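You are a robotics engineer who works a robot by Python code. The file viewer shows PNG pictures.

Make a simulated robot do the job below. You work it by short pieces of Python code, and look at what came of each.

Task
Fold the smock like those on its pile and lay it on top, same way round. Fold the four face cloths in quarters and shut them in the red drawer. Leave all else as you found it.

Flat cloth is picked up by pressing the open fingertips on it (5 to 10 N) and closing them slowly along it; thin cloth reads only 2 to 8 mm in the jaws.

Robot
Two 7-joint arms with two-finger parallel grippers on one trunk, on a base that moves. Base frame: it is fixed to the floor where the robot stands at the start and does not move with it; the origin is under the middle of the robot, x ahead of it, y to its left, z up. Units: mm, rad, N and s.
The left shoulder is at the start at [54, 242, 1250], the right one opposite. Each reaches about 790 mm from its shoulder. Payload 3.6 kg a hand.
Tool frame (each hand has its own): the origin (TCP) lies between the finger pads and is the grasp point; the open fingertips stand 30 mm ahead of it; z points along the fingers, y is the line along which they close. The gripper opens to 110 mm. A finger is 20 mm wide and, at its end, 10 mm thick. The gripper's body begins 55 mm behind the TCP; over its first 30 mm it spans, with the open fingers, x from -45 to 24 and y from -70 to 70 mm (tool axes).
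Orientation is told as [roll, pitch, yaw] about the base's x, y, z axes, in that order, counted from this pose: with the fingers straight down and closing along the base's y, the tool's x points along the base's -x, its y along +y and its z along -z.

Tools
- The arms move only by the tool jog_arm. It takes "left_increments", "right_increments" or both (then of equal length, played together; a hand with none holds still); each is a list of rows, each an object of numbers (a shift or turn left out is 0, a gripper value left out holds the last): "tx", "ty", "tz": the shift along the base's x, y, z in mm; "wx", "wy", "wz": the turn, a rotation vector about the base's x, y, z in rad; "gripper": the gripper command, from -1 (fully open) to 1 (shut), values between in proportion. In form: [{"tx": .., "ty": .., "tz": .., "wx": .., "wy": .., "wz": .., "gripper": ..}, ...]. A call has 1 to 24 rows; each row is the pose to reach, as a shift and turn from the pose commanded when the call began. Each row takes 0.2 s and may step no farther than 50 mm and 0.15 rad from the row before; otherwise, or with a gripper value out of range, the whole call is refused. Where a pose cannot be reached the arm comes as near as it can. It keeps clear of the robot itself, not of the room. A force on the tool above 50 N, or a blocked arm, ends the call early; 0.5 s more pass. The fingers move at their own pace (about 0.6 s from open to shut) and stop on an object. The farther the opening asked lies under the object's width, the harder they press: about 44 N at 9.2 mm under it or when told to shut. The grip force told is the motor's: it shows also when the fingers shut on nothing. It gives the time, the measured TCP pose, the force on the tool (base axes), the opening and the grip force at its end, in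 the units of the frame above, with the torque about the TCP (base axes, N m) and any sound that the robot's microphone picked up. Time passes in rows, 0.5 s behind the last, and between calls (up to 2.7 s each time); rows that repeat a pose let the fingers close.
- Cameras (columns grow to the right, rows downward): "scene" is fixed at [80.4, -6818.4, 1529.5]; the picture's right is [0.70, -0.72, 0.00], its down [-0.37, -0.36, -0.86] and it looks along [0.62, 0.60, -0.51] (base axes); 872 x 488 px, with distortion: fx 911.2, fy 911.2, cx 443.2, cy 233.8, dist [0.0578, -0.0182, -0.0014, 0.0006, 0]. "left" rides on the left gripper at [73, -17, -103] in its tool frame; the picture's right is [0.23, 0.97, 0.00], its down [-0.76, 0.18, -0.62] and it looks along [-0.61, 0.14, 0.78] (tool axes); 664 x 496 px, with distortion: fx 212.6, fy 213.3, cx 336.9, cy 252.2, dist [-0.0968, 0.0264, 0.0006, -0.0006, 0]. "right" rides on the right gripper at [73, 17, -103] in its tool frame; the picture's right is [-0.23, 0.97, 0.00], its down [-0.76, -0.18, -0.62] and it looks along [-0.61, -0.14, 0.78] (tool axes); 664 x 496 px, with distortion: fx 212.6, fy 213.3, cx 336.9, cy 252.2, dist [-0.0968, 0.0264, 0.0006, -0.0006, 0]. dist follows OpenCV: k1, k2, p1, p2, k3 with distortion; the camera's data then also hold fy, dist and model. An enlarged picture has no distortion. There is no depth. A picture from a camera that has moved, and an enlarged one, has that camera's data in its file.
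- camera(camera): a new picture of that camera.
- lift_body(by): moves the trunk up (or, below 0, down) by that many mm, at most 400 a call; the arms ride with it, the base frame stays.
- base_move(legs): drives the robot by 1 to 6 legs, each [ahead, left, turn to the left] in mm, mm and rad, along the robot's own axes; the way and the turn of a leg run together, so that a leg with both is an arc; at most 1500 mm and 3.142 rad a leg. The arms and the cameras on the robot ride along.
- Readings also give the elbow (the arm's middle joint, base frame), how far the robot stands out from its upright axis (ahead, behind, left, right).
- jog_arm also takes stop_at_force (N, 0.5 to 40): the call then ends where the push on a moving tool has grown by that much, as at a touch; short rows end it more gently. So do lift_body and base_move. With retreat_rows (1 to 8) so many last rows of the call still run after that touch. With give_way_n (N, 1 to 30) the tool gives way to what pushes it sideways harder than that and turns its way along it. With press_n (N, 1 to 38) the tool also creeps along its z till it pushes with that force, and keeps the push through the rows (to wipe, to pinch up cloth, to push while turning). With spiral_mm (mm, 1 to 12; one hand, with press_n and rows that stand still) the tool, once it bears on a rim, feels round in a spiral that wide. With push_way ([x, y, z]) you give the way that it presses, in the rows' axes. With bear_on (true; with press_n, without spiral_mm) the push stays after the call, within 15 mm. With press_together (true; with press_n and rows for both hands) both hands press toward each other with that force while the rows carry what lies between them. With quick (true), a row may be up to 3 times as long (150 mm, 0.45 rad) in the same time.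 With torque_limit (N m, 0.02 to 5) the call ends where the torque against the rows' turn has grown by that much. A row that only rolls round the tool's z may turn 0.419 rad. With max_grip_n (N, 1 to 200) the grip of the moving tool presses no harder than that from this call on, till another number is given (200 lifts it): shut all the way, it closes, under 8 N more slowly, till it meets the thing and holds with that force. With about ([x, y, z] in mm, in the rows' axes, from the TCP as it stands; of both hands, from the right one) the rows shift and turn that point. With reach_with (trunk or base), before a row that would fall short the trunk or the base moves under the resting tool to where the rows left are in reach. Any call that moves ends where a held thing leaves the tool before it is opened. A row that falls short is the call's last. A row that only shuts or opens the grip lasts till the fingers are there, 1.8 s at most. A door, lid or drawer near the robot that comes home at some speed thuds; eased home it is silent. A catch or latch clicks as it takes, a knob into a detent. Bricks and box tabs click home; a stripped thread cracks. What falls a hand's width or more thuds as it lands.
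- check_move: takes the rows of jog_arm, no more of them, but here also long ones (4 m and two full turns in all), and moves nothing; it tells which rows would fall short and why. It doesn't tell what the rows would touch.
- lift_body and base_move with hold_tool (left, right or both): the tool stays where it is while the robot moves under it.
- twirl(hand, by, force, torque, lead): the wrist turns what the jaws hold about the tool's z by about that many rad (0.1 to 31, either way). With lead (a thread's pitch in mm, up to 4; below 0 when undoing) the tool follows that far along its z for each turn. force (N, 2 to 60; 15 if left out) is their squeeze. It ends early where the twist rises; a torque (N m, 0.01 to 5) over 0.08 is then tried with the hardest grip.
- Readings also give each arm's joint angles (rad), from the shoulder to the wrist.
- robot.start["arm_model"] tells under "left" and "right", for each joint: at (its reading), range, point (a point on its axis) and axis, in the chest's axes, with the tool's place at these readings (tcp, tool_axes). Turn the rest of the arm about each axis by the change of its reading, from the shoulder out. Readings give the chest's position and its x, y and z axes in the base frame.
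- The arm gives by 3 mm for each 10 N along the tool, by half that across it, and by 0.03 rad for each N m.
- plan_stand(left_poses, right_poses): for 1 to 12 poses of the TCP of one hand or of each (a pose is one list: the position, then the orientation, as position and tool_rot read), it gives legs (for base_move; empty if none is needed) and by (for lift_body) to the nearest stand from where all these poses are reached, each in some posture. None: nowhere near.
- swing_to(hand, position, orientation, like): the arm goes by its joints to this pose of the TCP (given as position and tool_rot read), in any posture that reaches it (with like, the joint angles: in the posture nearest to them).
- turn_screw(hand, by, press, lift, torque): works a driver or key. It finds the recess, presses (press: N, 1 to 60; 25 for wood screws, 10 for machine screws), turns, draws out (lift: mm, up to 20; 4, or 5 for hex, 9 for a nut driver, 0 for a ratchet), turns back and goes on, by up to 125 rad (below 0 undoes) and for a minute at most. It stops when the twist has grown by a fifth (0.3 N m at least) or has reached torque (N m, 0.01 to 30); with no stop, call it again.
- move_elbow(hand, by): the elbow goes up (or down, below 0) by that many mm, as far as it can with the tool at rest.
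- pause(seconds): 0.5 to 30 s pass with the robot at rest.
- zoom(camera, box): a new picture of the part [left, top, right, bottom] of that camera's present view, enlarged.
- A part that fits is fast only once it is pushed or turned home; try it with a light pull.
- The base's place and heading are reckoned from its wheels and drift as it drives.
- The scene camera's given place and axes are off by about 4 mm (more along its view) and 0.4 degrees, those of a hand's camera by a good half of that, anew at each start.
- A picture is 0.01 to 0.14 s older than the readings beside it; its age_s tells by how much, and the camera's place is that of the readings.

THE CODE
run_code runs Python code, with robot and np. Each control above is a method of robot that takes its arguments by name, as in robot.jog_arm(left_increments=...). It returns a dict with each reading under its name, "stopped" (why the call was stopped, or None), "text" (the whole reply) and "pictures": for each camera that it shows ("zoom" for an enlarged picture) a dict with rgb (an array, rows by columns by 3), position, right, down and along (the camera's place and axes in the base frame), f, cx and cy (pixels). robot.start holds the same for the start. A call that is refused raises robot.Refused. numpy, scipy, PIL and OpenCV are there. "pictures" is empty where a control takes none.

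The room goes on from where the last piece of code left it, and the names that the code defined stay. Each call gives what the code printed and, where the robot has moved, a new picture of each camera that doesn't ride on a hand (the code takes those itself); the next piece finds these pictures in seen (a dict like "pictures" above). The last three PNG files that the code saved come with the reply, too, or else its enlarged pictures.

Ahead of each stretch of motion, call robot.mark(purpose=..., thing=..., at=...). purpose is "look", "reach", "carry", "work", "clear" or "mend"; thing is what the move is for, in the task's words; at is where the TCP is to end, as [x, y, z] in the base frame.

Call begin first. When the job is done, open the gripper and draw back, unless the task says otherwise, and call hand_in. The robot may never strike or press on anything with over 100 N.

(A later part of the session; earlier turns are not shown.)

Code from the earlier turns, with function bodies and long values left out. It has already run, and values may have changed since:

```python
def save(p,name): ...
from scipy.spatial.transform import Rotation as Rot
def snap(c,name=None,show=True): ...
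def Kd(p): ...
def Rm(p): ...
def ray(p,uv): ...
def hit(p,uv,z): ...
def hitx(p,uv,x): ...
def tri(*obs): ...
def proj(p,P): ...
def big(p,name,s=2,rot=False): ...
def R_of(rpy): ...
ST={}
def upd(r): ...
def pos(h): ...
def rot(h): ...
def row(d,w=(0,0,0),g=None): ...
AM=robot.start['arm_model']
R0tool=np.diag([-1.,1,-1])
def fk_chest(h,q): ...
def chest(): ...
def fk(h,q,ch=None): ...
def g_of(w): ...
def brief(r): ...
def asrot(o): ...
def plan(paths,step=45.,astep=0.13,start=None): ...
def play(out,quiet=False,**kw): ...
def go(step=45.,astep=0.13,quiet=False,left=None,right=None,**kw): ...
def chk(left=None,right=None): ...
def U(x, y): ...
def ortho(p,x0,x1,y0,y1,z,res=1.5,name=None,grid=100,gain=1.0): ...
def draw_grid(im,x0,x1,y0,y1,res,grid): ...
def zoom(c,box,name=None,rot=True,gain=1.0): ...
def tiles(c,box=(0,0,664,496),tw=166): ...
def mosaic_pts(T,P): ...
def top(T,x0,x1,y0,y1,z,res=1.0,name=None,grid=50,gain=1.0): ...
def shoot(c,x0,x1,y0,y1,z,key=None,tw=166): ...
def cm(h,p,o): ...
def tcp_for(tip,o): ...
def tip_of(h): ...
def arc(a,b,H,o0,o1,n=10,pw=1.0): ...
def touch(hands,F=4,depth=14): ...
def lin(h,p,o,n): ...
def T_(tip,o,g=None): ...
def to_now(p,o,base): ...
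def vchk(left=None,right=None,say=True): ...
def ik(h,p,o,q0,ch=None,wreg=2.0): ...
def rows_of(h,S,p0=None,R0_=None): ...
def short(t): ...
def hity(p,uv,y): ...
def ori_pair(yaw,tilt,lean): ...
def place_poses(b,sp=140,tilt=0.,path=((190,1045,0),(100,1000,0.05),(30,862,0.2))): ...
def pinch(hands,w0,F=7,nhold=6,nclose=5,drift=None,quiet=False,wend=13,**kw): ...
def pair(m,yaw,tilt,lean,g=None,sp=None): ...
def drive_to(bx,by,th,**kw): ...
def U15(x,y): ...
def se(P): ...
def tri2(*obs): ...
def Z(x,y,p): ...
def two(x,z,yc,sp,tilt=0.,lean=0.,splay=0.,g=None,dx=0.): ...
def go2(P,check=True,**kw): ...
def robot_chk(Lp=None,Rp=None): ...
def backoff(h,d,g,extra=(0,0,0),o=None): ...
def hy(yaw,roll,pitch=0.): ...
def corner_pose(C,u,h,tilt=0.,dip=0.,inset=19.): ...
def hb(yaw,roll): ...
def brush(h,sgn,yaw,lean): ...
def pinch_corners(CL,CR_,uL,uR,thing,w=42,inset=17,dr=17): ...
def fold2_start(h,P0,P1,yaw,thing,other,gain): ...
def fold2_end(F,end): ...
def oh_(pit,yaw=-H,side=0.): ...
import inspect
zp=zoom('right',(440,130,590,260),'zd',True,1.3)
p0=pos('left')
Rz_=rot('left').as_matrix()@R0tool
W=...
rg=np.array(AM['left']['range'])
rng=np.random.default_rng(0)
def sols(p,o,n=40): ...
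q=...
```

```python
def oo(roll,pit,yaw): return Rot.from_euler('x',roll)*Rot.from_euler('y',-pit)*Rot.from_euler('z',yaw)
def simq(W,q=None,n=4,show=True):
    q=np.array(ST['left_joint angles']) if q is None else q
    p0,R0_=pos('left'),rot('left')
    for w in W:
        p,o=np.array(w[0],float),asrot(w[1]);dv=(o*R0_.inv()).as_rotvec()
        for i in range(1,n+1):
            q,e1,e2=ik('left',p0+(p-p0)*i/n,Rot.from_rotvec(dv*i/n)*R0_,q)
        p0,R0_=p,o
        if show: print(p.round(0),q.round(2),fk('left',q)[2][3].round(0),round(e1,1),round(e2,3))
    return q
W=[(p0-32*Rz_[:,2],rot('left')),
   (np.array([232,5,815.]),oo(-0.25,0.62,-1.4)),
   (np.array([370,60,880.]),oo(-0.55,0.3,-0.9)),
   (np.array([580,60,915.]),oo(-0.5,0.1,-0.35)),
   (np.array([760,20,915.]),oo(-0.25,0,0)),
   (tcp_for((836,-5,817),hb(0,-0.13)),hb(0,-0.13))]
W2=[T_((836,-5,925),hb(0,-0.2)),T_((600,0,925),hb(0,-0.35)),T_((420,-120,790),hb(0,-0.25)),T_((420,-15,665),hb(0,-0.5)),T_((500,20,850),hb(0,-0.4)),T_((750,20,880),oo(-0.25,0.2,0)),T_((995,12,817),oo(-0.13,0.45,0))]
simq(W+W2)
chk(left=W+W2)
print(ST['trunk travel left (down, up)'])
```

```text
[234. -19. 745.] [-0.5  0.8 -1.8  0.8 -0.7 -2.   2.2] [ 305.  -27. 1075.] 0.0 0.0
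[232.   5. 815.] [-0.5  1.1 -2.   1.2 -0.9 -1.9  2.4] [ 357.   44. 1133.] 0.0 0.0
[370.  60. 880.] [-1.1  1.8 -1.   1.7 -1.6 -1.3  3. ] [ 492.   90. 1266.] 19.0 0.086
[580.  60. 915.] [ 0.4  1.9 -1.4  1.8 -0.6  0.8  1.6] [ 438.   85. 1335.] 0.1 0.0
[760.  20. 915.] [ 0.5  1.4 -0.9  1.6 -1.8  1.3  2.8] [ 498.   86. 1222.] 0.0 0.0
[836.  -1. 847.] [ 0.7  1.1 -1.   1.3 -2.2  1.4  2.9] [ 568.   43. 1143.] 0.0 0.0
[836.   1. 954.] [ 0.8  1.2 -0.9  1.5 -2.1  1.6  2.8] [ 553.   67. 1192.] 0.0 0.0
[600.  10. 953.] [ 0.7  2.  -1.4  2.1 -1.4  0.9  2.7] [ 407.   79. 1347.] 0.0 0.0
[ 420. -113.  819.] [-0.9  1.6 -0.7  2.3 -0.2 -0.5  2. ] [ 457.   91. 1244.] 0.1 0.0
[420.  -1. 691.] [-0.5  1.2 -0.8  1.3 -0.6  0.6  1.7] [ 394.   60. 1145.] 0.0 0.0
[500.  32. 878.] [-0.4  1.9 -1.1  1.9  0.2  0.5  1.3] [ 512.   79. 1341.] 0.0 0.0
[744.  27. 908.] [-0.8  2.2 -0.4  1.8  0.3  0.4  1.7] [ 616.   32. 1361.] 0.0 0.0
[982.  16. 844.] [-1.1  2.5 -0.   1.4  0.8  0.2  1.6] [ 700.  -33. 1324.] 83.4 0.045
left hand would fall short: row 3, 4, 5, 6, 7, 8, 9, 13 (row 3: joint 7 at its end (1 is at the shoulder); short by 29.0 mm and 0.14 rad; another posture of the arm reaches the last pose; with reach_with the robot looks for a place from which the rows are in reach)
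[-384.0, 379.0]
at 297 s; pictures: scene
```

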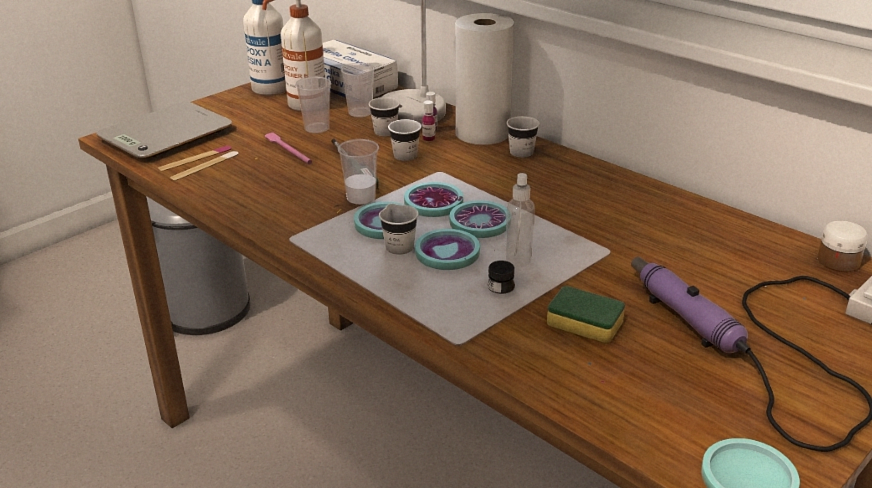

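```python
HANDPTS=np.array([[x,y,z] for z,xs,ys in[(30,(-10,10),(-25,25)),(-55,(-45,24),(-70,70)),(-100,(-50,40),(-100,100)),(-150,(-50,50),(-100,100))] for x in xs for y in ys]+[[98,-17,-103],[73,-17,-78],[73,10,-90],[73,-45,-90]],float)
def swingsim(qa,qb,n=12):
    for s in np.linspace(0,1,n+1):
        q=qa+(qb-qa)*s;P,R,pts=fk('left',q);hp=P+HANDPTS@R.T
        print(round(s,2),P.round(0),'z',R[:,2].round(2),'low',hp[np.argmin(hp[:,2])].round(0),'el',pts[3].round(0))
Wa=[(p0-32*Rz_[:,2],rot('left')),(np.array([228,-12,800.]),oh_(0.7)),(np.array([250,0,850.]),oh_(0.55))]
qa=simq(Wa)
ob=hb(0,-0.13);pb=np.array([815,0,950.])
qb,e1,e2=ik('left',pb,ob,[0.6,1.1,-0.9,1.5,1.8,-1.5,0.5]);print(qb.round(2),e1,e2)
swingsim(qa,qb)
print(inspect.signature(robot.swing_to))
```

```text
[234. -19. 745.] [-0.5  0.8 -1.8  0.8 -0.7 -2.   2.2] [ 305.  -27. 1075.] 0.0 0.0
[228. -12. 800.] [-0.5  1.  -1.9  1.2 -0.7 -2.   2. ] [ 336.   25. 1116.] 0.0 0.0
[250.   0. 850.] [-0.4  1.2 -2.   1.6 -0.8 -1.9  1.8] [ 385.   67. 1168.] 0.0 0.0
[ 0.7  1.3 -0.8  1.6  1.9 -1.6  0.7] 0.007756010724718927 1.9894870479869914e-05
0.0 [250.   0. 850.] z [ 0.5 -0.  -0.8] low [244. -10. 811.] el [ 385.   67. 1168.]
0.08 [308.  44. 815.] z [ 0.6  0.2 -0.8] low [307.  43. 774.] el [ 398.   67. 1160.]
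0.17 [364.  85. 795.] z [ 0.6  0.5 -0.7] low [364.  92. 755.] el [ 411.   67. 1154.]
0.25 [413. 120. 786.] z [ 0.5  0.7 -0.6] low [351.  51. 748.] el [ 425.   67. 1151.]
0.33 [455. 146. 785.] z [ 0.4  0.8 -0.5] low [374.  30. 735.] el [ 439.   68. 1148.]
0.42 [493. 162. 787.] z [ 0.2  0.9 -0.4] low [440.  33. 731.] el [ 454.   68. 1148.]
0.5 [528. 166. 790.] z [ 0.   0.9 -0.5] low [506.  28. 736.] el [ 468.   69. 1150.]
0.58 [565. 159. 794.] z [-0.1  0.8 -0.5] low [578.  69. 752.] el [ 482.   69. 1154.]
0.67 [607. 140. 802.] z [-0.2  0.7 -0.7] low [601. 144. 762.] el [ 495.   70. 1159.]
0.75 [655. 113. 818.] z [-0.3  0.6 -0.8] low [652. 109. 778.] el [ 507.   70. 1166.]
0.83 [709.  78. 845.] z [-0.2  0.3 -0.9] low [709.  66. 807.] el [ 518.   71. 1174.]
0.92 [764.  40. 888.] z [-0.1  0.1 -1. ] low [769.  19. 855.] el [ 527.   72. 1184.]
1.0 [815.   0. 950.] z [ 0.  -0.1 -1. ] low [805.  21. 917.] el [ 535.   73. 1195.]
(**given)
at 297 s; pictures: none, as the robot has not moved
```

```python
PI=np.pi
Wa=[(p0-32*Rz_[:,2],rot('left')),(np.array([232,-5,810.]),oo(0,0.62,-1.6)),(np.array([330,40,850.]),oo(-0.05,0.3,-1.9)),
    (np.array([480,60,870.]),oo(-0.1,0.0,-2.35)),(np.array([640,40,905.]),oo(-0.13,-0.05,-2.8)),(np.array([800,5,920.]),oo(-0.13,0,-PI)),T_((836,-5,817),oo(-0.13,0,-PI))]
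W2=[T_((836,-5,925),oo(-0.2,0,-PI)),T_((600,0,925),oo(-0.35,0,-PI)),T_((410,-120,790),oo(-0.25,0,-PI)),T_((410,-15,665),oo(-0.5,0,-PI)),T_((480,20,810),oo(-0.4,0,-PI)),T_((700,20,870),oo(-0.25,0.1,-PI)),T_((995,12,817),oo(-0.13,0.45,-PI))]
simq(Wa+W2)
chk(left=Wa+W2)
```

```text
[234. -19. 745.] [-0.5  0.8 -1.8  0.8 -0.7 -2.   2.2] [ 305.  -27. 1075.] 0.0 0.0
[232.  -5. 810.] [-0.5  1.1 -2.   1.4 -0.7 -1.9  1.9] [ 355.   41. 1129.] 0.0 0.0
[330.  40. 850.] [-0.1  1.6 -2.   1.9 -1.2 -1.1  1.3] [ 442.   92. 1263.] 0.0 0.0
[480.  60. 870.] [-0.2  1.9 -1.3  2.  -1.4 -0.1  0.7] [ 490.   80. 1348.] 0.0 0.0
[640.  40. 905.] [-0.2  1.9 -0.7  1.9 -1.5  0.6  0.2] [ 505.   79. 1344.] 0.0 0.0
[800.   5. 920.] [-1.   2.1  0.2  1.6 -1.3  0.8 -0.1] [ 603.   51. 1319.] 0.0 0.0
[836.  -1. 847.] [-1.1  2.4 -0.   1.5 -0.4  0.5 -0.5] [ 687.  -16. 1319.] 30.7 0.031
[836.   1. 954.] [-0.9  2.4 -0.1  1.5 -0.4  0.7 -0.7] [ 667.  -12. 1370.] 0.0 0.0
[600.  10. 953.] [-0.2  2.1 -0.9  2.1 -0.4  0.5 -1. ] [ 518.   53. 1408.] 0.0 0.0
[ 410. -113.  819.] [-0.5  1.6 -1.1  2.2 -0.3 -0.5 -1.1] [ 452.   91. 1243.] 0.0 0.0
[410.  -1. 691.] [ 0.2  1.2 -1.9  1.3 -2.5 -0.6  1.3] [ 466.   65. 1141.] 0.0 0.0
[480.  32. 838.] [-0.5  1.8 -1.   1.8 -2.8 -0.4  1.5] [ 495.   88. 1301.] 0.0 0.0
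[697.  27. 899.] [-0.8  2.2 -0.4  1.8 -2.7 -0.4  1.9] [ 613.   34. 1361.] 0.0 0.0
[982.  16. 844.] [-1.1  2.5  0.   1.4 -2.2 -0.2  1.7] [ 700.  -33. 1324.] 83.4 0.045
left hand would fall short: row 7, 14 (row 7: joint 1 at its end (1 is at the shoulder); short by 30.0 mm and 0.0 rad; another posture of the arm reaches the last pose; with reach_with the robot looks for a place from which the rows are in reach)
at 297 s; pictures: scene
```

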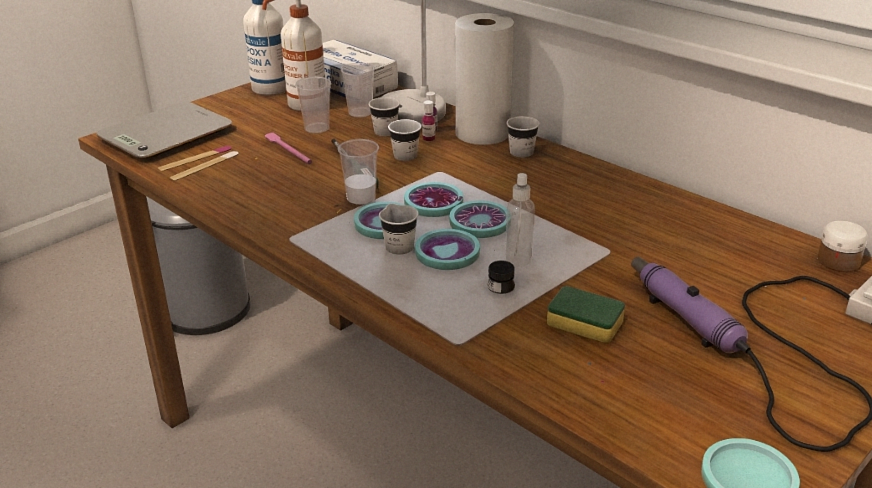

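```python
def swing_eval(qa,qb,n=16):
    Pa=fk('left',qa)[0];Pb=fk('left',qb)[0];lo=1e9;dev=0;sink=0
    for s in np.linspace(0,1,n+1):
        P,R,pts=fk('left',qa+(qb-qa)*s);hp=P+HANDPTS@R.T
        clr=np.where(hp[:,0]>600,hp[:,2]-835,np.where(hp[:,0]>270,hp[:,2]-775,100));lo=min(lo,clr.min())
        u=(Pb-Pa)/np.linalg.norm(Pb-Pa);d=P-Pa;dev=max(dev,np.linalg.norm(d-u*(d@u)));sink=max(sink,min(Pa[2],Pb[2])-P[2])
    return lo,dev,sink
res=[]
for za,ya in [(850,0),(900,0),(900,60),(940,40)]:
  for pit in (0.55,0.8):
    qa=simq([Wa[0],(np.array([228,-12,800.]),oh_(0.75)),(np.array([240,ya,za]),oh_(pit))],show=False)
    for pb in [(800,0,950),(720,10,960),(620,30,940)]:
      for yaw,like in [(-PI,[0.3,0.7,-0.2,1.6,-2.6,1.9,-0.4]),(-PI,[0.6,1.1,-0.9,1.6,-2.1,1.6,-0.3]),(-PI,[-0.3,1.1,0,1.9,-2.3,1.6,-0.3]),(0,[0.3,0.7,-0.2,1.6,1.5,-2,0.5])]:
        o=oo(-0.13,0,yaw);qb,e1,e2=ik('left',np.array(pb,float),o,like)
        if e1<1: res.append((swing_eval(qa,qb),(za,ya,pit,pb,round(yaw,1)),qa,qb))
res.sort(key=lambda a:-a[0][0])
for r in res[:20]: print(np.round(r[0]),r[1],r[2].round(1),r[3].round(1))
```

```text
[ -3. 131. 131.] (940, 40, 0.55, (620, 30, 940), -3.1) [-0.6  1.4 -2.   1.7 -0.8 -2.1  2. ] [ 0.7  1.9 -1.4  2.1 -1.8  0.9 -0.1]
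[-18. 129. 105.] (900, 0, 0.55, (620, 30, 940), -3.1) [-0.5  1.3 -2.   1.7 -0.8 -2.   1.9] [ 0.7  1.9 -1.4  2.1 -1.8  0.9 -0.1]
[-19. 129. 107.] (900, 60, 0.55, (620, 30, 940), -3.1) [-0.5  1.4 -2.   1.5 -0.8 -2.   2.1] [ 0.7  1.9 -1.4  2.1 -1.8  0.9 -0.1]
[-25. 138. 131.] (940, 40, 0.55, (620, 30, 940), 0) [-0.6  1.4 -2.   1.7 -0.8 -2.1  2. ] [-0.6  0.7  0.7  2.1  1.9 -2.3  0.7]
[-29. 145. 144.] (940, 40, 0.8, (620, 30, 940), -3.1) [-0.8  1.3 -1.8  1.5 -0.6 -2.4  2.3] [ 0.7  1.9 -1.4  2.1 -1.8  0.9 -0.1]
[-31. 136. 121.] (940, 40, 0.8, (620, 30, 940), 0) [-0.8  1.3 -1.8  1.5 -0.6 -2.4  2.3] [-0.6  0.7  0.7  2.1  1.9 -2.3  0.7]
[-32. 136. 108.] (900, 0, 0.55, (620, 30, 940), 0) [-0.5  1.3 -2.   1.7 -0.8 -2.   1.9] [-0.6  0.7  0.7  2.1  1.9 -2.3  0.7]
[-32. 163. 116.] (940, 40, 0.55, (720, 10, 960), 0) [-0.6  1.4 -2.   1.7 -0.8 -2.1  2. ] [-0.2  1.   0.4  1.9  1.9 -2.1  0.9]
[-35. 145. 120.] (900, 0, 0.8, (620, 30, 940), -3.1) [-0.7  1.2 -1.8  1.5 -0.7 -2.3  2.1] [ 0.7  1.9 -1.4  2.1 -1.8  0.9 -0.1]
[-37. 149. 121.] (900, 60, 0.8, (620, 30, 940), -3.1) [-0.7  1.2 -1.8  1.3 -0.7 -2.3  2.3] [ 0.7  1.9 -1.4  2.1 -1.8  0.9 -0.1]
[-38. 167. 111.] (940, 40, 0.8, (720, 10, 960), 0) [-0.8  1.3 -1.8  1.5 -0.6 -2.4  2.3] [-0.2  1.   0.4  1.9  1.9 -2.1  0.9]
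[-40. 160.  95.] (900, 0, 0.55, (720, 10, 960), 0) [-0.5  1.3 -2.   1.7 -0.8 -2.   1.9] [-0.2  1.   0.4  1.9  1.9 -2.1  0.9]
[-40. 157.  87.] (900, 60, 0.55, (720, 10, 960), 0) [-0.5  1.4 -2.   1.5 -0.8 -2.   2.1] [-0.2  1.   0.4  1.9  1.9 -2.1  0.9]
[-41. 135. 105.] (900, 60, 0.55, (620, 30, 940), 0) [-0.5  1.4 -2.   1.5 -0.8 -2.   2.1] [-0.6  0.7  0.7  2.1  1.9 -2.3  0.7]
[-42. 127.  79.] (850, 0, 0.55, (620, 30, 940), -3.1) [-0.4  1.2 -2.   1.6 -0.8 -1.9  1.9] [ 0.7  1.9 -1.4  2.1 -1.8  0.9 -0.1]
[-43. 167.  86.] (900, 0, 0.8, (720, 10, 960), 0) [-0.7  1.2 -1.8  1.5 -0.7 -2.3  2.1] [-0.2  1.   0.4  1.9  1.9 -2.1  0.9]
[-44. 134.  97.] (900, 0, 0.8, (620, 30, 940), 0) [-0.7  1.2 -1.8  1.5 -0.7 -2.3  2.1] [-0.6  0.7  0.7  2.1  1.9 -2.3  0.7]
[-46. 158.  82.] (900, 60, 0.8, (720, 10, 960), 0) [-0.7  1.2 -1.8  1.3 -0.7 -2.3  2.3] [-0.2  1.   0.4  1.9  1.9 -2.1  0.9]
[-49. 127.  94.] (900, 60, 0.8, (620, 30, 940), 0) [-0.7  1.2 -1.8  1.3 -0.7 -2.3  2.3] [-0.6  0.7  0.7  2.1  1.9 -2.3  0.7]
[-51. 154.  68.] (850, 0, 0.55, (720, 10, 960), 0) [-0.4  1.2 -2.   1.6 -0.8 -1.9  1.9] [-0.2  1.   0.4  1.9  1.9 -2.1  0.9]
at 297 s; pictures: none, as the robot has not moved
```

```python
Wa=[(p0-32*Rz_[:,2],rot('left')),(np.array([232,-10,805.]),oo(0.05,0.7,-1.55)),(np.array([350,20,825.]),oo(0.3,0.6,-1.35)),
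    (np.array([480,50,830.]),oo(0.5,0.5,-1.0)),(np.array([590,55,865.]),oo(0.45,0.42,-0.65)),(np.array([720,30,905.]),oo(0.2,0.22,-0.25)),(np.array([815,5,910.]),oo(-0.1,0,0)),T_((836,-5,817),oo(-0.13,0,0))]
W2=[T_((836,-5,925),oo(-0.15,0,0)),T_((620,-10,925),oo(-0.2,0,0)),T_((420,-120,790),oo(-0.2,0,0)),T_((420,-15,665),oo(-0.5,0,0)),T_((480,10,770),oo(-0.4,0.2,0)),T_((620,20,850),oo(-0.25,0.45,0)),T_((900,20,880),oo(-0.15,0.45,0)),T_((995,12,817),oo(-0.13,0.45,0))]
simq(Wa+W2,n=8)
chk(left=Wa+W2)
```

```text
[234. -19. 745.] [-0.5  0.8 -1.8  0.8 -0.7 -2.   2.2] [ 305.  -27. 1075.] 0.0 0.0
[232. -10. 805.] [-0.5  1.  -1.9  1.3 -0.7 -2.   2. ] [ 339.   29. 1121.] 0.0 0.0
[350.  20. 825.] [-0.3  1.4 -1.9  1.8 -0.6 -1.8  1.6] [ 415.   78. 1183.] 0.0 0.0
[480.  50. 830.] [-0.   1.5 -1.7  2.1 -0.3 -1.4  1.4] [ 449.   90. 1233.] 0.0 0.0
[590.  55. 865.] [ 0.2  1.7 -1.5  2.2  0.  -1.1  1.3] [ 458.   92. 1282.] 0.0 0.0
[720.  30. 905.] [ 0.4  1.6 -1.   2.1  1.1 -1.   0.8] [ 473.   92. 1265.] 0.0 0.0
[815.   5. 910.] [ 0.7  1.2 -0.9  1.6  1.9 -1.5  0.7] [ 541.   68. 1181.] 0.0 0.0
[836.  -1. 847.] [ 0.7  1.1 -0.9  1.3  1.8 -1.4  0.5] [ 567.   42. 1139.] 0.0 0.0
[836.  -1. 955.] [ 0.8  1.2 -0.9  1.5  2.  -1.7  0.7] [ 553.   66. 1189.] 0.0 0.0
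[620.  -4. 954.] [ 0.6  1.9 -1.3  2.2  1.9 -0.8  0.4] [ 423.   81. 1347.] 0.0 0.0
[ 420. -114.  819.] [ 0.7  1.6 -2.4  2.3 -0.1 -0.6  1.9] [ 453.   91. 1240.] 0.0 0.0
[420.  -1. 691.] [-0.6  1.1 -0.6  1.3 -0.8  0.7  1.8] [ 376.   54. 1142.] 0.0 0.0
[474.  21. 797.] [-1.1  1.7 -0.6  1.7  0.8  0.6  0.6] [ 482.   91. 1254.] 0.0 0.0
[607.  27. 876.] [-0.7  2.  -0.8  2.   1.4  0.7  0.1] [ 550.   72. 1330.] 0.0 0.0
[887.  24. 907.] [-1.1  2.6 -0.3  1.5  1.3  0.5  1.1] [ 707.  -44. 1332.] 0.0 0.0
[982.  16. 844.] [-1.1  2.5 -0.   1.4  0.8  0.2  1.6] [ 700.  -33. 1324.] 83.4 0.045
left hand would fall short: row 12 (row 12: joint 7 at its end (1 is at the shoulder); short by 90.0 mm and 0.192 rad; another posture of the arm reaches the last pose; with reach_with the robot looks for a place from which the rows are in reach)
at 297 s; pictures: scene
```

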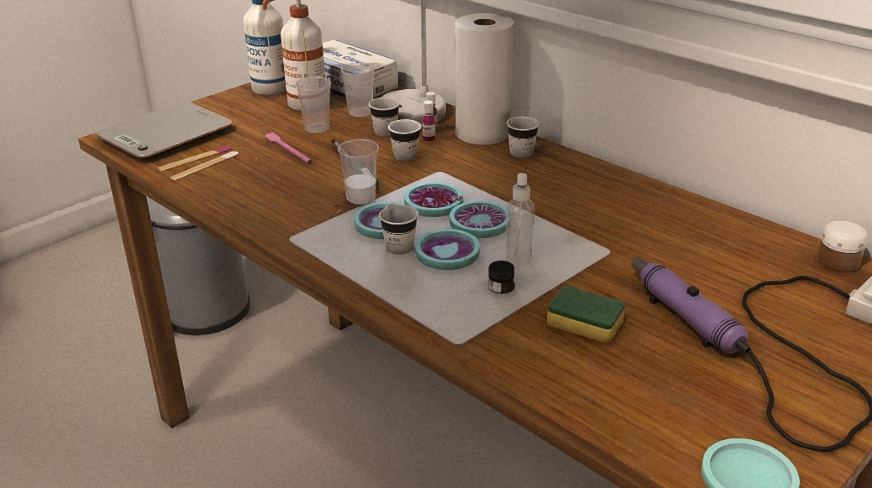

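```python
def simq2(W,q,n=8):
    P,R,_=fk('left',q);p0_,R0_=P,Rot.from_matrix(R@R0tool.T)
    for w in W:
        p,o=np.array(w[0],float),asrot(w[1]);dv=(o*R0_.inv()).as_rotvec()
        for i in range(1,n+1):
            q,e1,e2=ik('left',p0_+(p-p0_)*i/n,Rot.from_rotvec(dv*i/n)*R0_,q)
        p0_,R0_=p,o
        print(p.round(0),q.round(2),fk('left',q)[2][3].round(0),round(e1,1),round(e2,3))
    return q
W3=[T_((995,12,925),oo(-0.15,0.45,0)),T_((800,10,925),oo(-0.15,0.45,0)),T_((600,-10,925),oo(-0.25,0.45,0)),T_((550,-120,790),oo(-0.2,0.45,0)),T_((550,-15,665),oo(-0.5,0.45,0))]
for like in ([0.4,0.6,-0.05,1.3,1.4,-2,0.5],[0.4,0.4,0.3,1.3,1.2,-2.3,0.5]):
    o=oo(-0.13,0,0);q,_,_=ik('left',tcp_for((836,-5,817),o),o,like);print('start',q.round(2),fk('left',q)[2][3].round(0))
    simq2(W2+W3,q)
```

```text
start [ 0.4  0.7 -0.   1.3  1.4 -2.   0.6] [ 552.  -32. 1038.]
[836.  -1. 955.] [ 0.4  0.8 -0.1  1.5  1.9 -2.3  0.9] [ 553.   12. 1084.] 0.0 0.0
[620.  -4. 954.] [-0.6  0.7  0.7  2.2  2.  -2.4  0.9] [ 340.   -2. 1077.] 0.0 0.0
[ 420. -114.  819.] [-0.8 -0.3  0.8  2.3  1.2 -2.  -0.2] [ 236. -293. 1058.] 0.0 0.0
[420.  -1. 691.] [-0.5  0.2  0.9  1.3  1.4 -1.9 -0.5] [ 316. -139. 1001.] 0.0 0.0
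[474.  21. 797.] [-0.6  0.2  1.   1.7  1.7 -2.  -0.2] [ 279. -143. 1023.] 0.0 0.0
[607.  27. 876.] [-0.4  0.2  1.   2.   1.7 -1.9  0. ] [ 320. -132. 1001.] 0.0 0.0
[887.  24. 907.] [ 0.3  0.5  0.4  1.5  1.2 -1.9  0.2] [ 552.  -76. 1009.] 0.0 0.0
[982.  16. 844.] [ 0.7  0.4  0.2  0.8  0.9 -1.4 -0.1] [ 642.  -88. 1055.] 0.0 0.0
[982.  16. 952.] [ 0.7  0.4  0.3  1.1  1.1 -1.8  0.2] [ 644.  -82. 1061.] 0.0 0.0
[787.  14. 952.] [ 0.1  0.4  0.6  1.9  1.5 -2.2  0.5] [478. -83. 989.] 0.0 0.0
[587.  -3. 951.] [-0.5  0.2  1.1  2.3  1.9 -2.3  0.4] [ 308. -141. 1005.] 0.0 0.0
[ 537. -115.  816.] [-0.5 -0.4  0.9  2.2  1.3 -1.7 -0.4] [ 297. -321. 1019.] 0.0 0.0
[537.  -2. 689.] [-0.3  0.1  1.   1.2  1.6 -1.8 -0.7] [ 361. -156.  978.] 0.0 0.0
start [ 0.4  0.4  0.3  1.3  1.2 -2.3  0.5] [ 571.  -91. 1009.]
[836.  -1. 955.] [ 0.5  0.6  0.2  1.5  1.9 -2.8  1.1] [ 572.  -37. 1044.] 0.0 0.0
[620.  -4. 954.] [-0.4  0.6  0.8  2.2  2.2 -2.7  1.1] [ 356.  -31. 1040.] 0.0 0.0
[ 420. -114.  819.] [-0.7 -0.4  1.   2.3  1.2 -2.1 -0.2] [ 268. -320. 1039.] 0.0 0.0
[420.  -1. 691.] [-0.4  0.1  1.   1.3  1.4 -2.  -0.5] [ 333. -153.  989.] 0.0 0.0
[474.  21. 797.] [-0.5  0.1  1.1  1.7  1.7 -2.2 -0.2] [ 300. -159. 1005.] 0.0 0.0
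[607.  27. 876.] [-0.3  0.1  1.   2.   1.7 -2.1  0. ] [ 344. -150.  985.] 0.0 0.0
[887.  24. 907.] [ 0.4  0.4  0.5  1.5  1.1 -1.9  0.2] [ 566.  -97. 1003.] 0.0 0.0
[982.  16. 844.] [ 0.7  0.4  0.3  0.8  0.8 -1.4 -0.1] [ 646.  -96. 1054.] 0.0 0.0
[982.  16. 952.] [ 0.7  0.4  0.4  1.1  1.  -1.9  0.2] [ 652.  -96. 1060.] 0.0 0.0
[787.  14. 952.] [ 0.2  0.3  0.7  1.9  1.5 -2.4  0.5] [ 504. -113.  979.] 0.0 0.0
[587.  -3. 951.] [-0.4  0.1  1.1  2.3  2.  -2.4  0.4] [ 328. -153.  991.] 0.0 0.0
[ 537. -115.  816.] [-0.5 -0.4  0.9  2.2  1.3 -1.7 -0.4] [ 297. -321. 1019.] 0.0 0.0
[537.  -2. 689.] [-0.3  0.1  1.   1.2  1.6 -1.8 -0.7] [ 361. -156.  978.] 0.0 0.0
at 297 s; pictures: none, as the robot has not moved
```

```python
o0=rot('left')
Wa=[(p0,o0,g_of(26)),(p0-34*Rz_[:,2],o0,g_of(26)),(np.array([230,-10,812.]),oo(0.05,0.7,-1.55),g_of(34)),(np.array([350,20,835.]),oo(0.3,0.6,-1.35),g_of(50))]
Wb=[(np.array([480,50,838.]),oo(0.5,0.5,-1.0)),(np.array([590,55,868.]),oo(0.45,0.42,-0.65)),(np.array([720,30,905.]),oo(0.2,0.22,-0.25)),(np.array([815,5,910.]),oo(-0.1,0,0))]
t=robot_chk(Wa+Wb+[T_((836,-5,817),oo(-0.13,0,0))]);print(t)
if 'fall short' not in t:
    robot.mark(purpose='clear',thing='red drawer handle',at=[350,20,835])
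    r=go(left=Wa)
    pl=snap('left','dl2',False);big(pl,'a.png',2,True)
```

```text
every row is in reach
t=300.2 stopped=None
 left: p=[343.6, 22.3, 833.7] rot=[0.625, 0.169, -1.393] F=[0.0, 0.3, 0.4] w=49.6 gf=0.1 q=[-0.293, 1.379, -1.885, 1.861, -0.63, -1.763, 1.646] el=[415.1, 81.0, 1190.8]
 right: p=[952.0, -662.3, 1169.8] rot=[-0.004, -0.349, 1.492] F=[-0.3, 0.5, 0.1] w=40.5 gf=0.0 q=[1.644, 0.691, -1.29, 1.386, -2.014, 1.939, 1.742] el=[711.9, -880.8, 1274.2]
 base=[405.1, -462.7, -0.005] chest=[434.4, -461.3, 1269.6] ax=[0.9965, -0.0013, -0.0834] out=[600.0, 310.0, 610.0, 490.0]
at 300 s; pictures: scene, a.png
```

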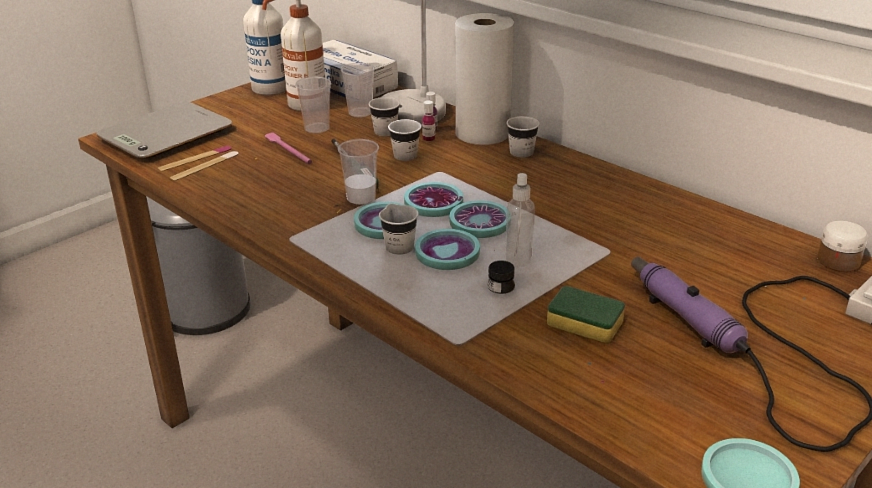

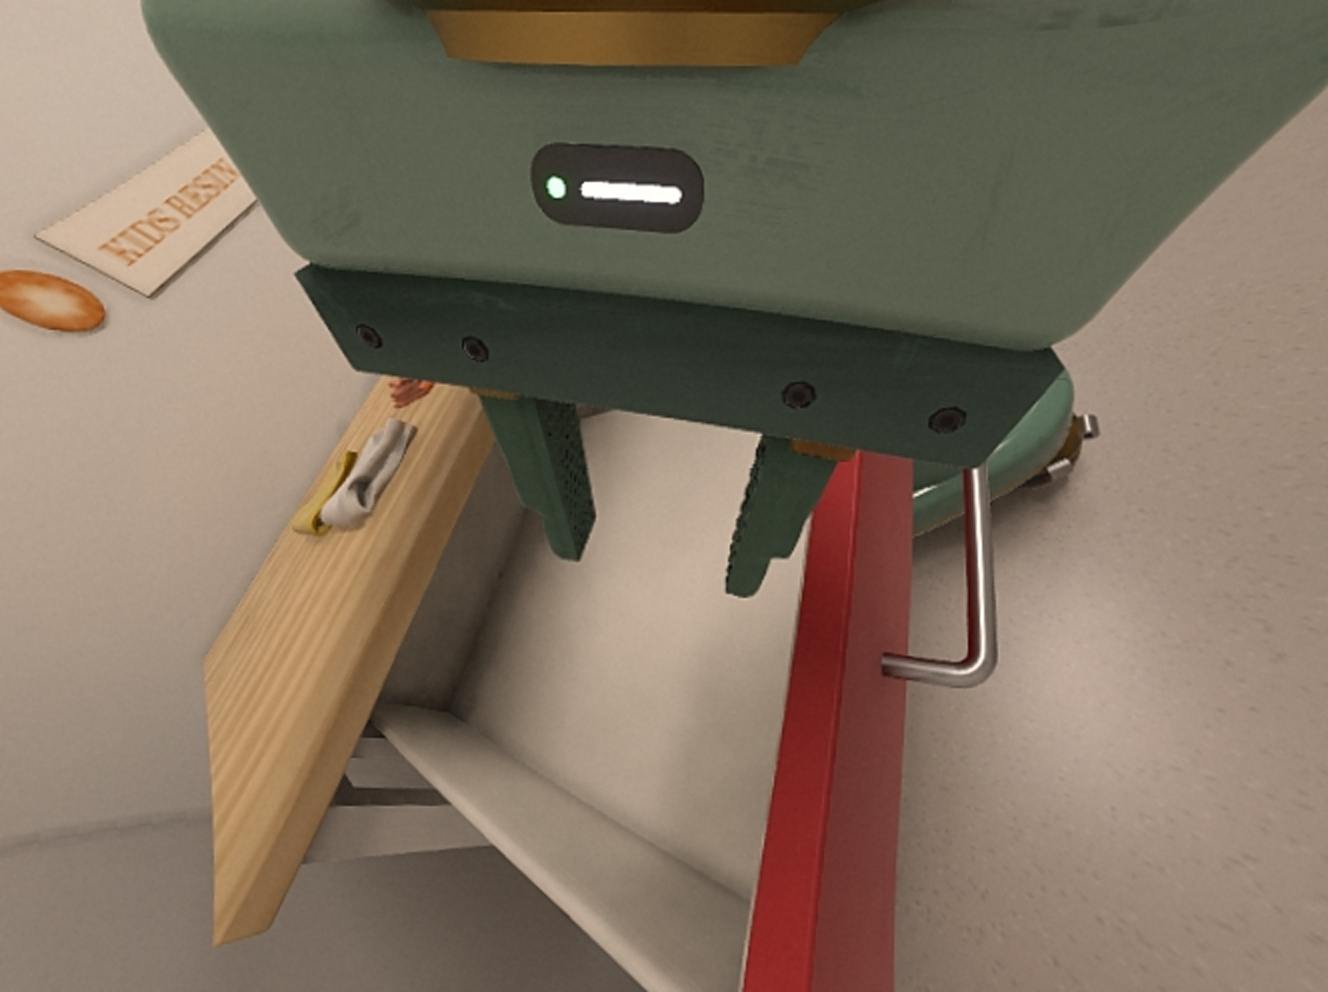

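```python
def plane(p,a,b):
    o=np.array(p['position'],float);n=np.cross(ray(p,a),ray(p,b));n/=np.linalg.norm(n);return n,n@o
def line_at(pl1,pl2,x):
    A=np.array([pl1[0],pl2[0],[1,0,0]]);return np.linalg.solve(A,[pl1[1],pl2[1],x])
fl=plane(pl,U(455,712),U(750,905));fr=plane(zp,Z(380,154,zp),Z(546,118,zp))
rl=plane(pl,U(373,718),U(648,990));rr=plane(zp,Z(340,97,zp),Z(571,50,zp))
for x in(350,480,600): print(line_at(fl,fr,x).round(0),line_at(rl,rr,x).round(0))
for z in (650,660,670): print(z,[hit(pl,U(*uv),z).round(0) for uv in[(455,712),(750,905),(525,515),(610,410)]])
print([hit(pl,U(*uv),801).round(0) for uv in[(216,945),(490,425),(205,660)]])
print([hitx(pl,U(*uv),298).round(0) for uv in[(810,990),(858,455)]],[hit(pl,U(*uv),768).round(0) for uv in[(810,990),(858,455),(745,990),(805,540)]])
```

```text
[350. 160. 668.] [350. 165. 756.]
[480. 159. 667.] [480. 166. 755.]
[600. 159. 667.] [600. 167. 754.]
650 [array([720., 164., 650.]), array([370., 166., 650.]), array([738., -70., 650.]), array([ 643., -214.,  650.])]
660 [array([702., 161., 660.]), array([366., 162., 660.]), array([720., -65., 660.]), array([ 629., -204.,  660.])]
670 [array([685., 157., 670.]), array([362., 159., 670.]), array([702., -60., 670.]), array([ 615., -193.,  670.])]
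[array([606., 272., 801.]), array([578., -75., 801.]), array([1368.,  285.,  801.])]
[array([298., 125., 784.]), array([298., -15., 790.])] [array([302., 132., 768.]), array([305., -30., 768.]), array([319., 141., 768.]), array([322.,   7., 768.])]
at 300 s; pictures: none, as the robot has not moved
```

```python
oW=oo(-0.1,0,0)
for like in ([0.45,0.95,-0.45,1.55,1.9,-1.9,0.8],):
    qb,e1,e2=ik('left',np.array([820,5,925.]),oW,like);print(qb.round(2),fk('left',qb)[2][3].round(0))
    for k in (0,1,2,3):
        qa=simq(Wb[:k],n=8,show=False) if k else np.array(ST['left_joint angles'])
        print(k,np.round(swing_eval(qa,qb)),qa.round(2))
qa=simq(Wb[:2],n=8,show=False);swingsim(qa,qb,8)
o=oo(-0.13,0,0);q,_,_=ik('left',tcp_for((836,-5,817),o),o,qb)
W2=[T_((836,-5,925),oo(-0.15,0,0)),T_((560,-20,915),oo(-0.2,0,0)),T_((430,-120,800),oo(-0.25,0,0)),T_((420,-145,775),oo(-0.25,0,0)),T_((420,-35,672),oo(-0.55,0,0)),T_((480,10,770),oo(-0.4,0.2,0)),T_((620,20,850),oo(-0.25,0.45,0)),T_((900,20,880),oo(-0.15,0.45,0)),T_((995,12,817),oo(-0.13,0.45,0))]
_=simq2(W2+W3,q)
```

```text
[ 0.4  1.1 -0.4  1.6  1.8 -1.9  0.8] [ 532.   50. 1129.]
0 [-75. 142.  43.] [-0.3  1.4 -1.9  1.9 -0.6 -1.8  1.6]
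1 [-49.  96.  13.] [-0.   1.6 -1.7  2.1 -0.3 -1.4  1.4]
2 [-9. 68.  2.] [ 0.2  1.7 -1.4  2.2  0.  -1.1  1.3]
3 [34. 16.  0.] [ 0.4  1.6 -1.   2.1  1.1 -1.1  0.8]
0.0 [590.  55. 868.] z [ 0.4  0.4 -0.8] low [581.  59. 829.] el [ 457.   93. 1285.]
0.12 [634.  74. 866.] z [ 0.4  0.5 -0.8] low [627.  79. 826.] el [ 463.   94. 1261.]
0.25 [673.  86. 867.] z [ 0.3  0.6 -0.8] low [665.  91. 828.] el [ 470.   92. 1239.]
0.38 [705.  92. 871.] z [ 0.2  0.6 -0.8] low [696.  95. 831.] el [ 478.   89. 1217.]
0.5 [732.  89. 875.] z [ 0.2  0.6 -0.8] low [722.  89. 836.] el [ 488.   84. 1197.]
0.62 [755.  78. 881.] z [ 0.1  0.5 -0.9] low [745.  72. 843.] el [ 498.   77. 1178.]
0.75 [777.  59. 890.] z [ 0.   0.3 -0.9] low [767.  46. 853.] el [ 509.   69. 1160.]
0.88 [799.  34. 904.] z [-0.   0.1 -1. ] low [808.  13. 871.] el [ 520.   60. 1144.]
1.0 [820.   5. 925.] z [ 0.  -0.1 -1. ] low [830.  27. 893.] el [ 532.   50. 1129.]
[836.  -1. 955.] [ 0.5  1.1 -0.4  1.5  1.9 -1.9  0.8] [ 547.   50. 1139.] 0.0 0.0
[560. -14. 944.] [ 0.2  2.1 -1.2  2.3  1.8 -0.4  0.3] [ 451.   67. 1396.] 0.0 0.0
[ 430. -113.  829.] [ 0.7  1.6 -2.3  2.3 -0.  -0.5  1.8] [ 440.   93. 1255.] 0.0 0.0
[ 420. -138.  804.] [ 0.7  1.5 -2.3  2.3 -0.2 -0.6  2. ] [ 469.   88. 1211.] 0.0 0.0
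[420. -19. 698.] [-0.7  1.1 -0.6  1.3 -0.8  0.7  1.8] [ 372.   56. 1144.] 0.0 0.0
[474.  21. 797.] [-1.1  1.7 -0.6  1.7  0.8  0.6  0.6] [ 482.   92. 1254.] 0.0 0.0
[607.  27. 876.] [-0.7  2.  -0.8  2.   1.4  0.7  0.1] [ 548.   73. 1330.] 0.0 0.0
[887.  24. 907.] [-1.1  2.6 -0.3  1.5  1.3  0.5  1.1] [ 705.  -43. 1331.] 0.0 0.0
[982.  16. 844.] [-1.1  2.5 -0.   1.4  0.8  0.2  1.6] [ 699.  -33. 1323.] 83.2 0.045
[982.  16. 952.] [-1.1  2.5 -0.   1.2  0.3  0.5  2. ] [ 705.  -41. 1325.] 3.8 0.004
[787.  14. 952.] [-0.6  2.1 -0.4  1.9  0.3 -0.   1.9] [ 565.   54. 1374.] 0.0 0.0
[587.  -3. 951.] [ 0.7  2.1 -1.7  2.3 -0.1  0.   1.6] [ 378.   65. 1376.] 0.0 0.0
[ 537. -115.  816.] [ 1.   1.4 -2.6  2.2 -0.6 -0.9  2.5] [ 482.   88. 1218.] 0.0 0.0
[537.  -2. 689.] [-0.6  1.1 -0.6  1.6 -1.6 -0.1  3. ] [ 383.   59. 1144.] 40.5 0.214
at 300 s; pictures: none, as the robot has not moved
```

```python
pB=np.array([826,2,915.])
qb,e1,e2=ik('left',pB,oW,[0.4,0.72,-0.0,1.5,1.7,-2.3,0.8]);print(qb.round(2),fk('left',qb)[2][3].round(0))
Wb=[(np.array([480,50,842.]),oo(0.5,0.5,-1.0),g_of(50)),(np.array([640,48,895.]),oo(0.38,0.35,-0.5),g_of(50))]
qa=simq(Wb,n=8);swingsim(qa,qb,8);print(swing_eval(qa,qb))
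o=oo(-0.13,0,0);q,_,_=ik('left',tcp_for((836,-5,817),o),o,qb)
_=simq2(W2+W3,q)
```

```text
[ 0.3  0.7  0.   1.5  1.7 -2.3  0.8] [ 542.   -8. 1054.]
[480.  50. 842.] [-0.   1.6 -1.7  2.1 -0.3 -1.5  1.4] [ 448.   93. 1244.] 0.0 0.0
[640.  48. 895.] [ 0.2  1.8 -1.2  2.2  0.4 -1.   1.1] [ 459.   92. 1302.] 0.0 0.0
0.0 [640.  48. 895.] z [ 0.3  0.3 -0.9] low [631.  45. 856.] el [ 459.   92. 1302.]
0.12 [696.  54. 896.] z [ 0.4  0.4 -0.8] low [690.  53. 857.] el [ 469.   93. 1265.]
0.25 [742.  56. 903.] z [ 0.4  0.5 -0.8] low [738.  56. 863.] el [ 479.   90. 1229.]
0.38 [777.  56. 911.] z [ 0.3  0.5 -0.8] low [773.  54. 871.] el [ 490.   83. 1195.]
0.5 [801.  53. 918.] z [ 0.2  0.5 -0.8] low [797.  48. 878.] el [ 500.   72. 1162.]
0.62 [816.  46. 922.] z [ 0.2  0.4 -0.9] low [811.  37. 883.] el [ 511.   56. 1132.]
0.75 [824.  35. 923.] z [ 0.1  0.3 -0.9] low [817.  20. 886.] el [ 522.   38. 1103.]
0.88 [827.  21. 920.] z [ 0.   0.1 -1. ] low [818.  -1. 888.] el [ 532.   16. 1077.]
1.0 [826.   2. 915.] z [ 0.  -0.1 -1. ] low [836.  24. 883.] el [ 542.   -8. 1054.]
(np.float64(20.333222041533418), np.float64(44.09829810393424), np.float64(0.12427882047938965))
[836.  -1. 955.] [ 0.4  0.8 -0.1  1.5  1.9 -2.3  0.9] [ 553.   13. 1083.] 0.0 0.0
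[560. -14. 944.] [-0.7  0.5  0.9  2.3  2.  -2.4  0.8] [ 286.  -45. 1069.] 0.0 0.0
[ 430. -113.  829.] [-0.7 -0.3  0.9  2.3  1.4 -2.2 -0.1] [ 251. -291. 1041.] 0.0 0.0
[ 420. -138.  804.] [-0.7 -0.4  0.9  2.3  1.2 -2.  -0.2] [ 255. -321. 1048.] 0.0 0.0
[420. -19. 698.] [-0.4  0.1  1.   1.3  1.5 -2.  -0.4] [ 317. -155.  994.] 0.0 0.0
[474.  21. 797.] [-0.5  0.1  1.   1.7  1.7 -2.1 -0.2] [ 288. -151. 1011.] 0.0 0.0
[607.  27. 876.] [-0.4  0.2  1.   2.   1.7 -2.   0. ] [ 332. -141.  990.] 0.0 0.0
[887.  24. 907.] [ 0.4  0.4  0.5  1.5  1.2 -1.9  0.2] [ 559.  -87. 1005.] 0.0 0.0
[982.  16. 844.] [ 0.7  0.4  0.3  0.8  0.9 -1.4 -0.1] [ 643.  -92. 1054.] 0.0 0.0
[982.  16. 952.] [ 0.7  0.4  0.3  1.1  1.  -1.9  0.2] [ 648.  -89. 1060.] 0.0 0.0
[787.  14. 952.] [ 0.1  0.3  0.7  1.9  1.5 -2.3  0.5] [491. -98. 982.] 0.0 0.0
[587.  -3. 951.] [-0.4  0.1  1.1  2.3  2.  -2.4  0.4] [ 318. -147.  995.] 0.0 0.0
[ 537. -115.  816.] [-0.5 -0.4  0.9  2.2  1.3 -1.7 -0.4] [ 295. -320. 1017.] 0.0 0.0
[537.  -2. 689.] [-0.3  0.1  1.   1.2  1.6 -1.8 -0.7] [ 359. -156.  976.] 0.0 0.0
at 300 s; pictures: none, as the robot has not moved
```

```python
t=robot_chk(Wb);print(t)
assert 'fall short' not in t
robot.mark(purpose='reach',thing='white face cloth',at=[826,2,915])
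r=go(left=Wb,quiet=True)
qa=np.array(ST['left_joint angles']);print(qa,swing_eval(qa,qb))
if not r['stopped'] and swing_eval(qa,qb)[0]>5:
    r=upd(robot.swing_to(hand='left',position=pB.tolist(),orientation=oW.as_euler('xyz').tolist(),like=qb.tolist()));brief(r)
    T=shoot('left',740,1090,-150,70,815,'wy');top(T,740,1090,-150,70,818,0.4,'b.png')
    big(T[0],'a.png',2,True)
```

```text
every row is in reach
[ 0.3  1.8 -1.3  2.2  0.4 -1.   1.1] (np.float64(20.26515249240265), np.float64(42.64213940394256), 0)
t=305.5 stopped=None
 left: p=[826.2, 1.5, 914.2] rot=[-0.106, 0.0, -0.005] F=[0.1, 0.0, 0.2] w=49.6 gf=0.1 q=[0.344, 0.792, -0.037, 1.534, 1.695, -2.225, 0.812] el=[539.9, 0.8, 1063.9]
 right: p=[952.5, -662.6, 1169.4] rot=[-0.004, -0.349, 1.492] F=[-0.2, 0.4, 0.1] w=40.5 gf=0.0 q=[1.642, 0.691, -1.29, 1.386, -2.014, 1.936, 1.742] el=[711.8, -880.9, 1274.1]
 base=[405.1, -462.6, -0.005] chest=[434.9, -461.3, 1270.3] ax=[0.9965, -0.0014, -0.0835] out=[600.0, 310.0, 550.0, 490.0]
at 306 s; pictures: scene, b.png, a.png
```

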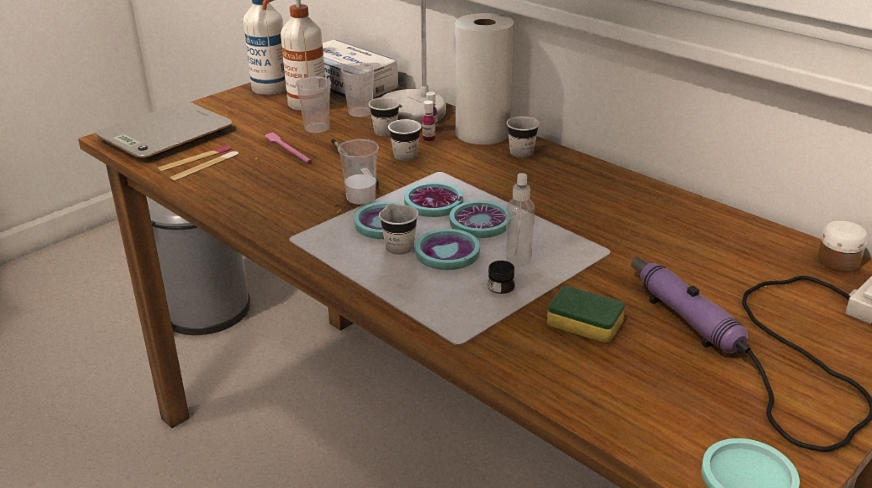

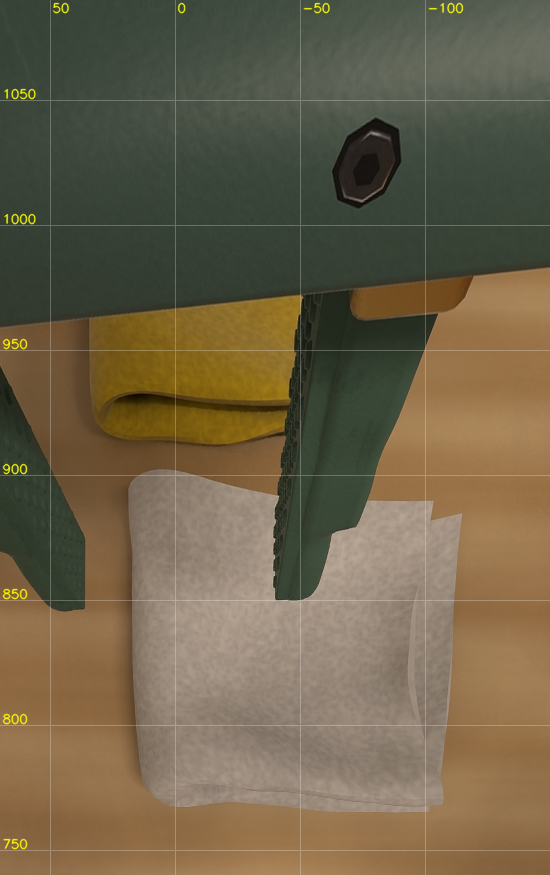

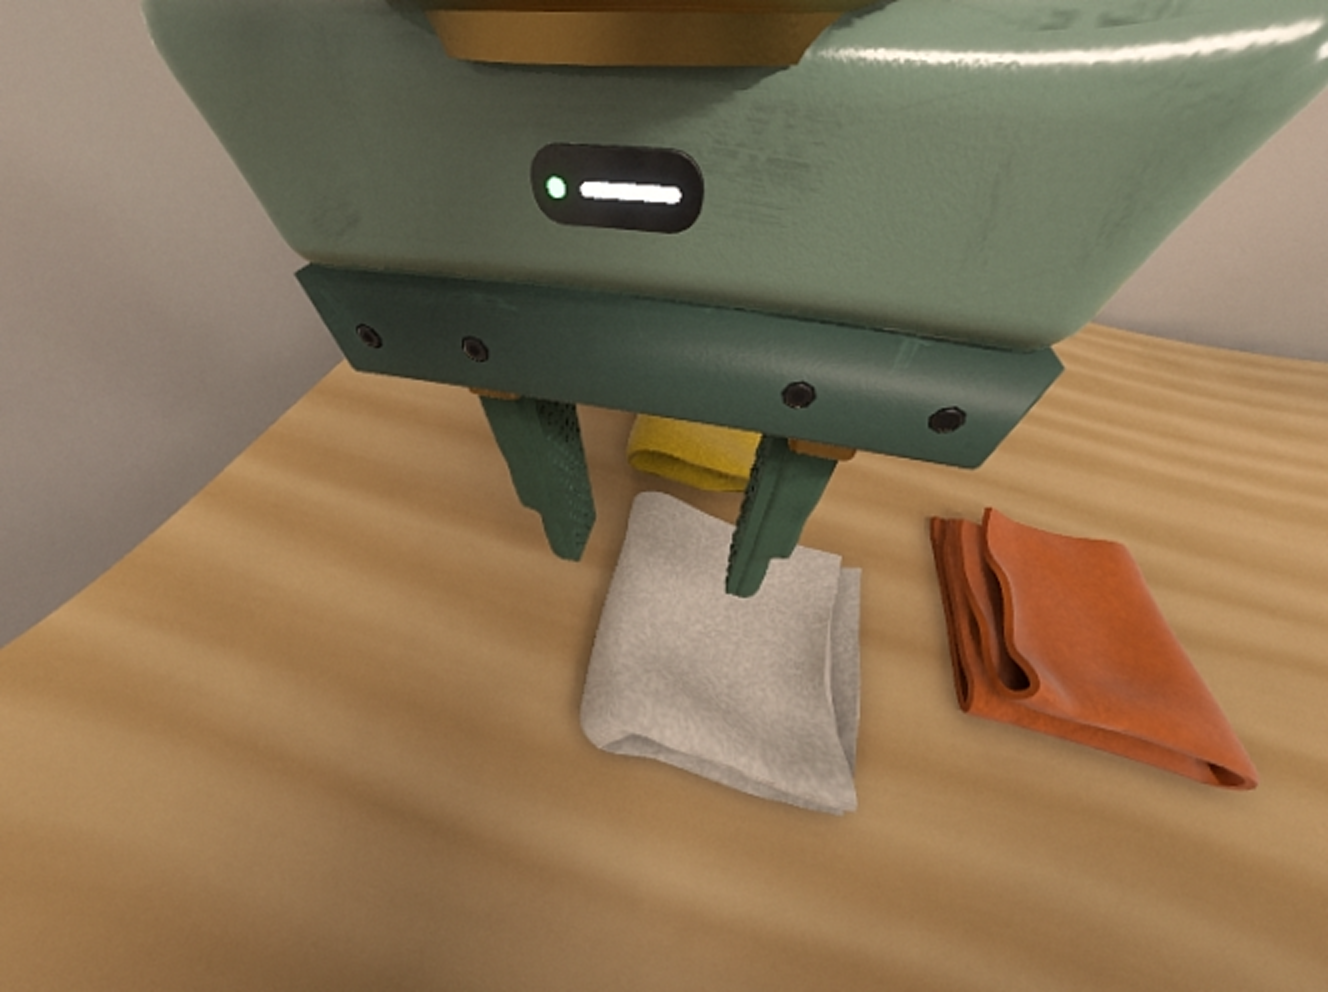

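```python
oP=oo(-0.15,0,-0.02)
robot.mark(purpose='reach',thing='white face cloth',at=tcp_for((833,-1,814),oP).tolist())
r=go(left=[T_((833,-1,840),oP,g_of(46)),T_((833,-1,814),oP,g_of(46))+(15.,)],quiet=True)
print(r['left_force'],tip_of('left'))
robot.mark(purpose='work',thing='white face cloth',at=tcp_for((833,-14,806),oP).tolist())
r=pinch(['left'],46,F=9,nhold=7,nclose=6,drift={'left':(0,-13,0)},wend=18,push_way=[0,0,-1])
print(tip_of('left'))
p=snap('left');big(p,'a.png',2,True)
zp2=zoom('right',(370,180,470,260),'b',True,1.3)
```

```text
[0.0, -0.1, 0.3] [833.   -0.2 814.3]
t=310.6 stopped=None
 left: p=[833.4, -7.3, 836.4] rot=[-0.145, -0.007, -0.012] F=[0.5, 2.3, 9.6] w=10.5 gf=41.5 q=[0.349, 0.66, -0.052, 1.318, 1.443, -1.976, 0.529] el=[548.0, -29.9, 1038.0]
 right: p=[951.7, -663.0, 1169.8] rot=[-0.004, -0.349, 1.492] F=[-0.1, 0.8, 0.0] w=40.5 gf=0.1 q=[1.642, 0.691, -1.29, 1.386, -2.014, 1.937, 1.742] el=[711.8, -880.9, 1274.1]
 base=[405.1, -462.6, -0.005] chest=[434.1, -461.6, 1270.5] ax=[0.9966, -0.0014, -0.0828] out=[600.0, 310.0, 540.0, 490.0]
[833.6 -11.6 806.7]
at 311 s; pictures: scene, a.png, b.png
```

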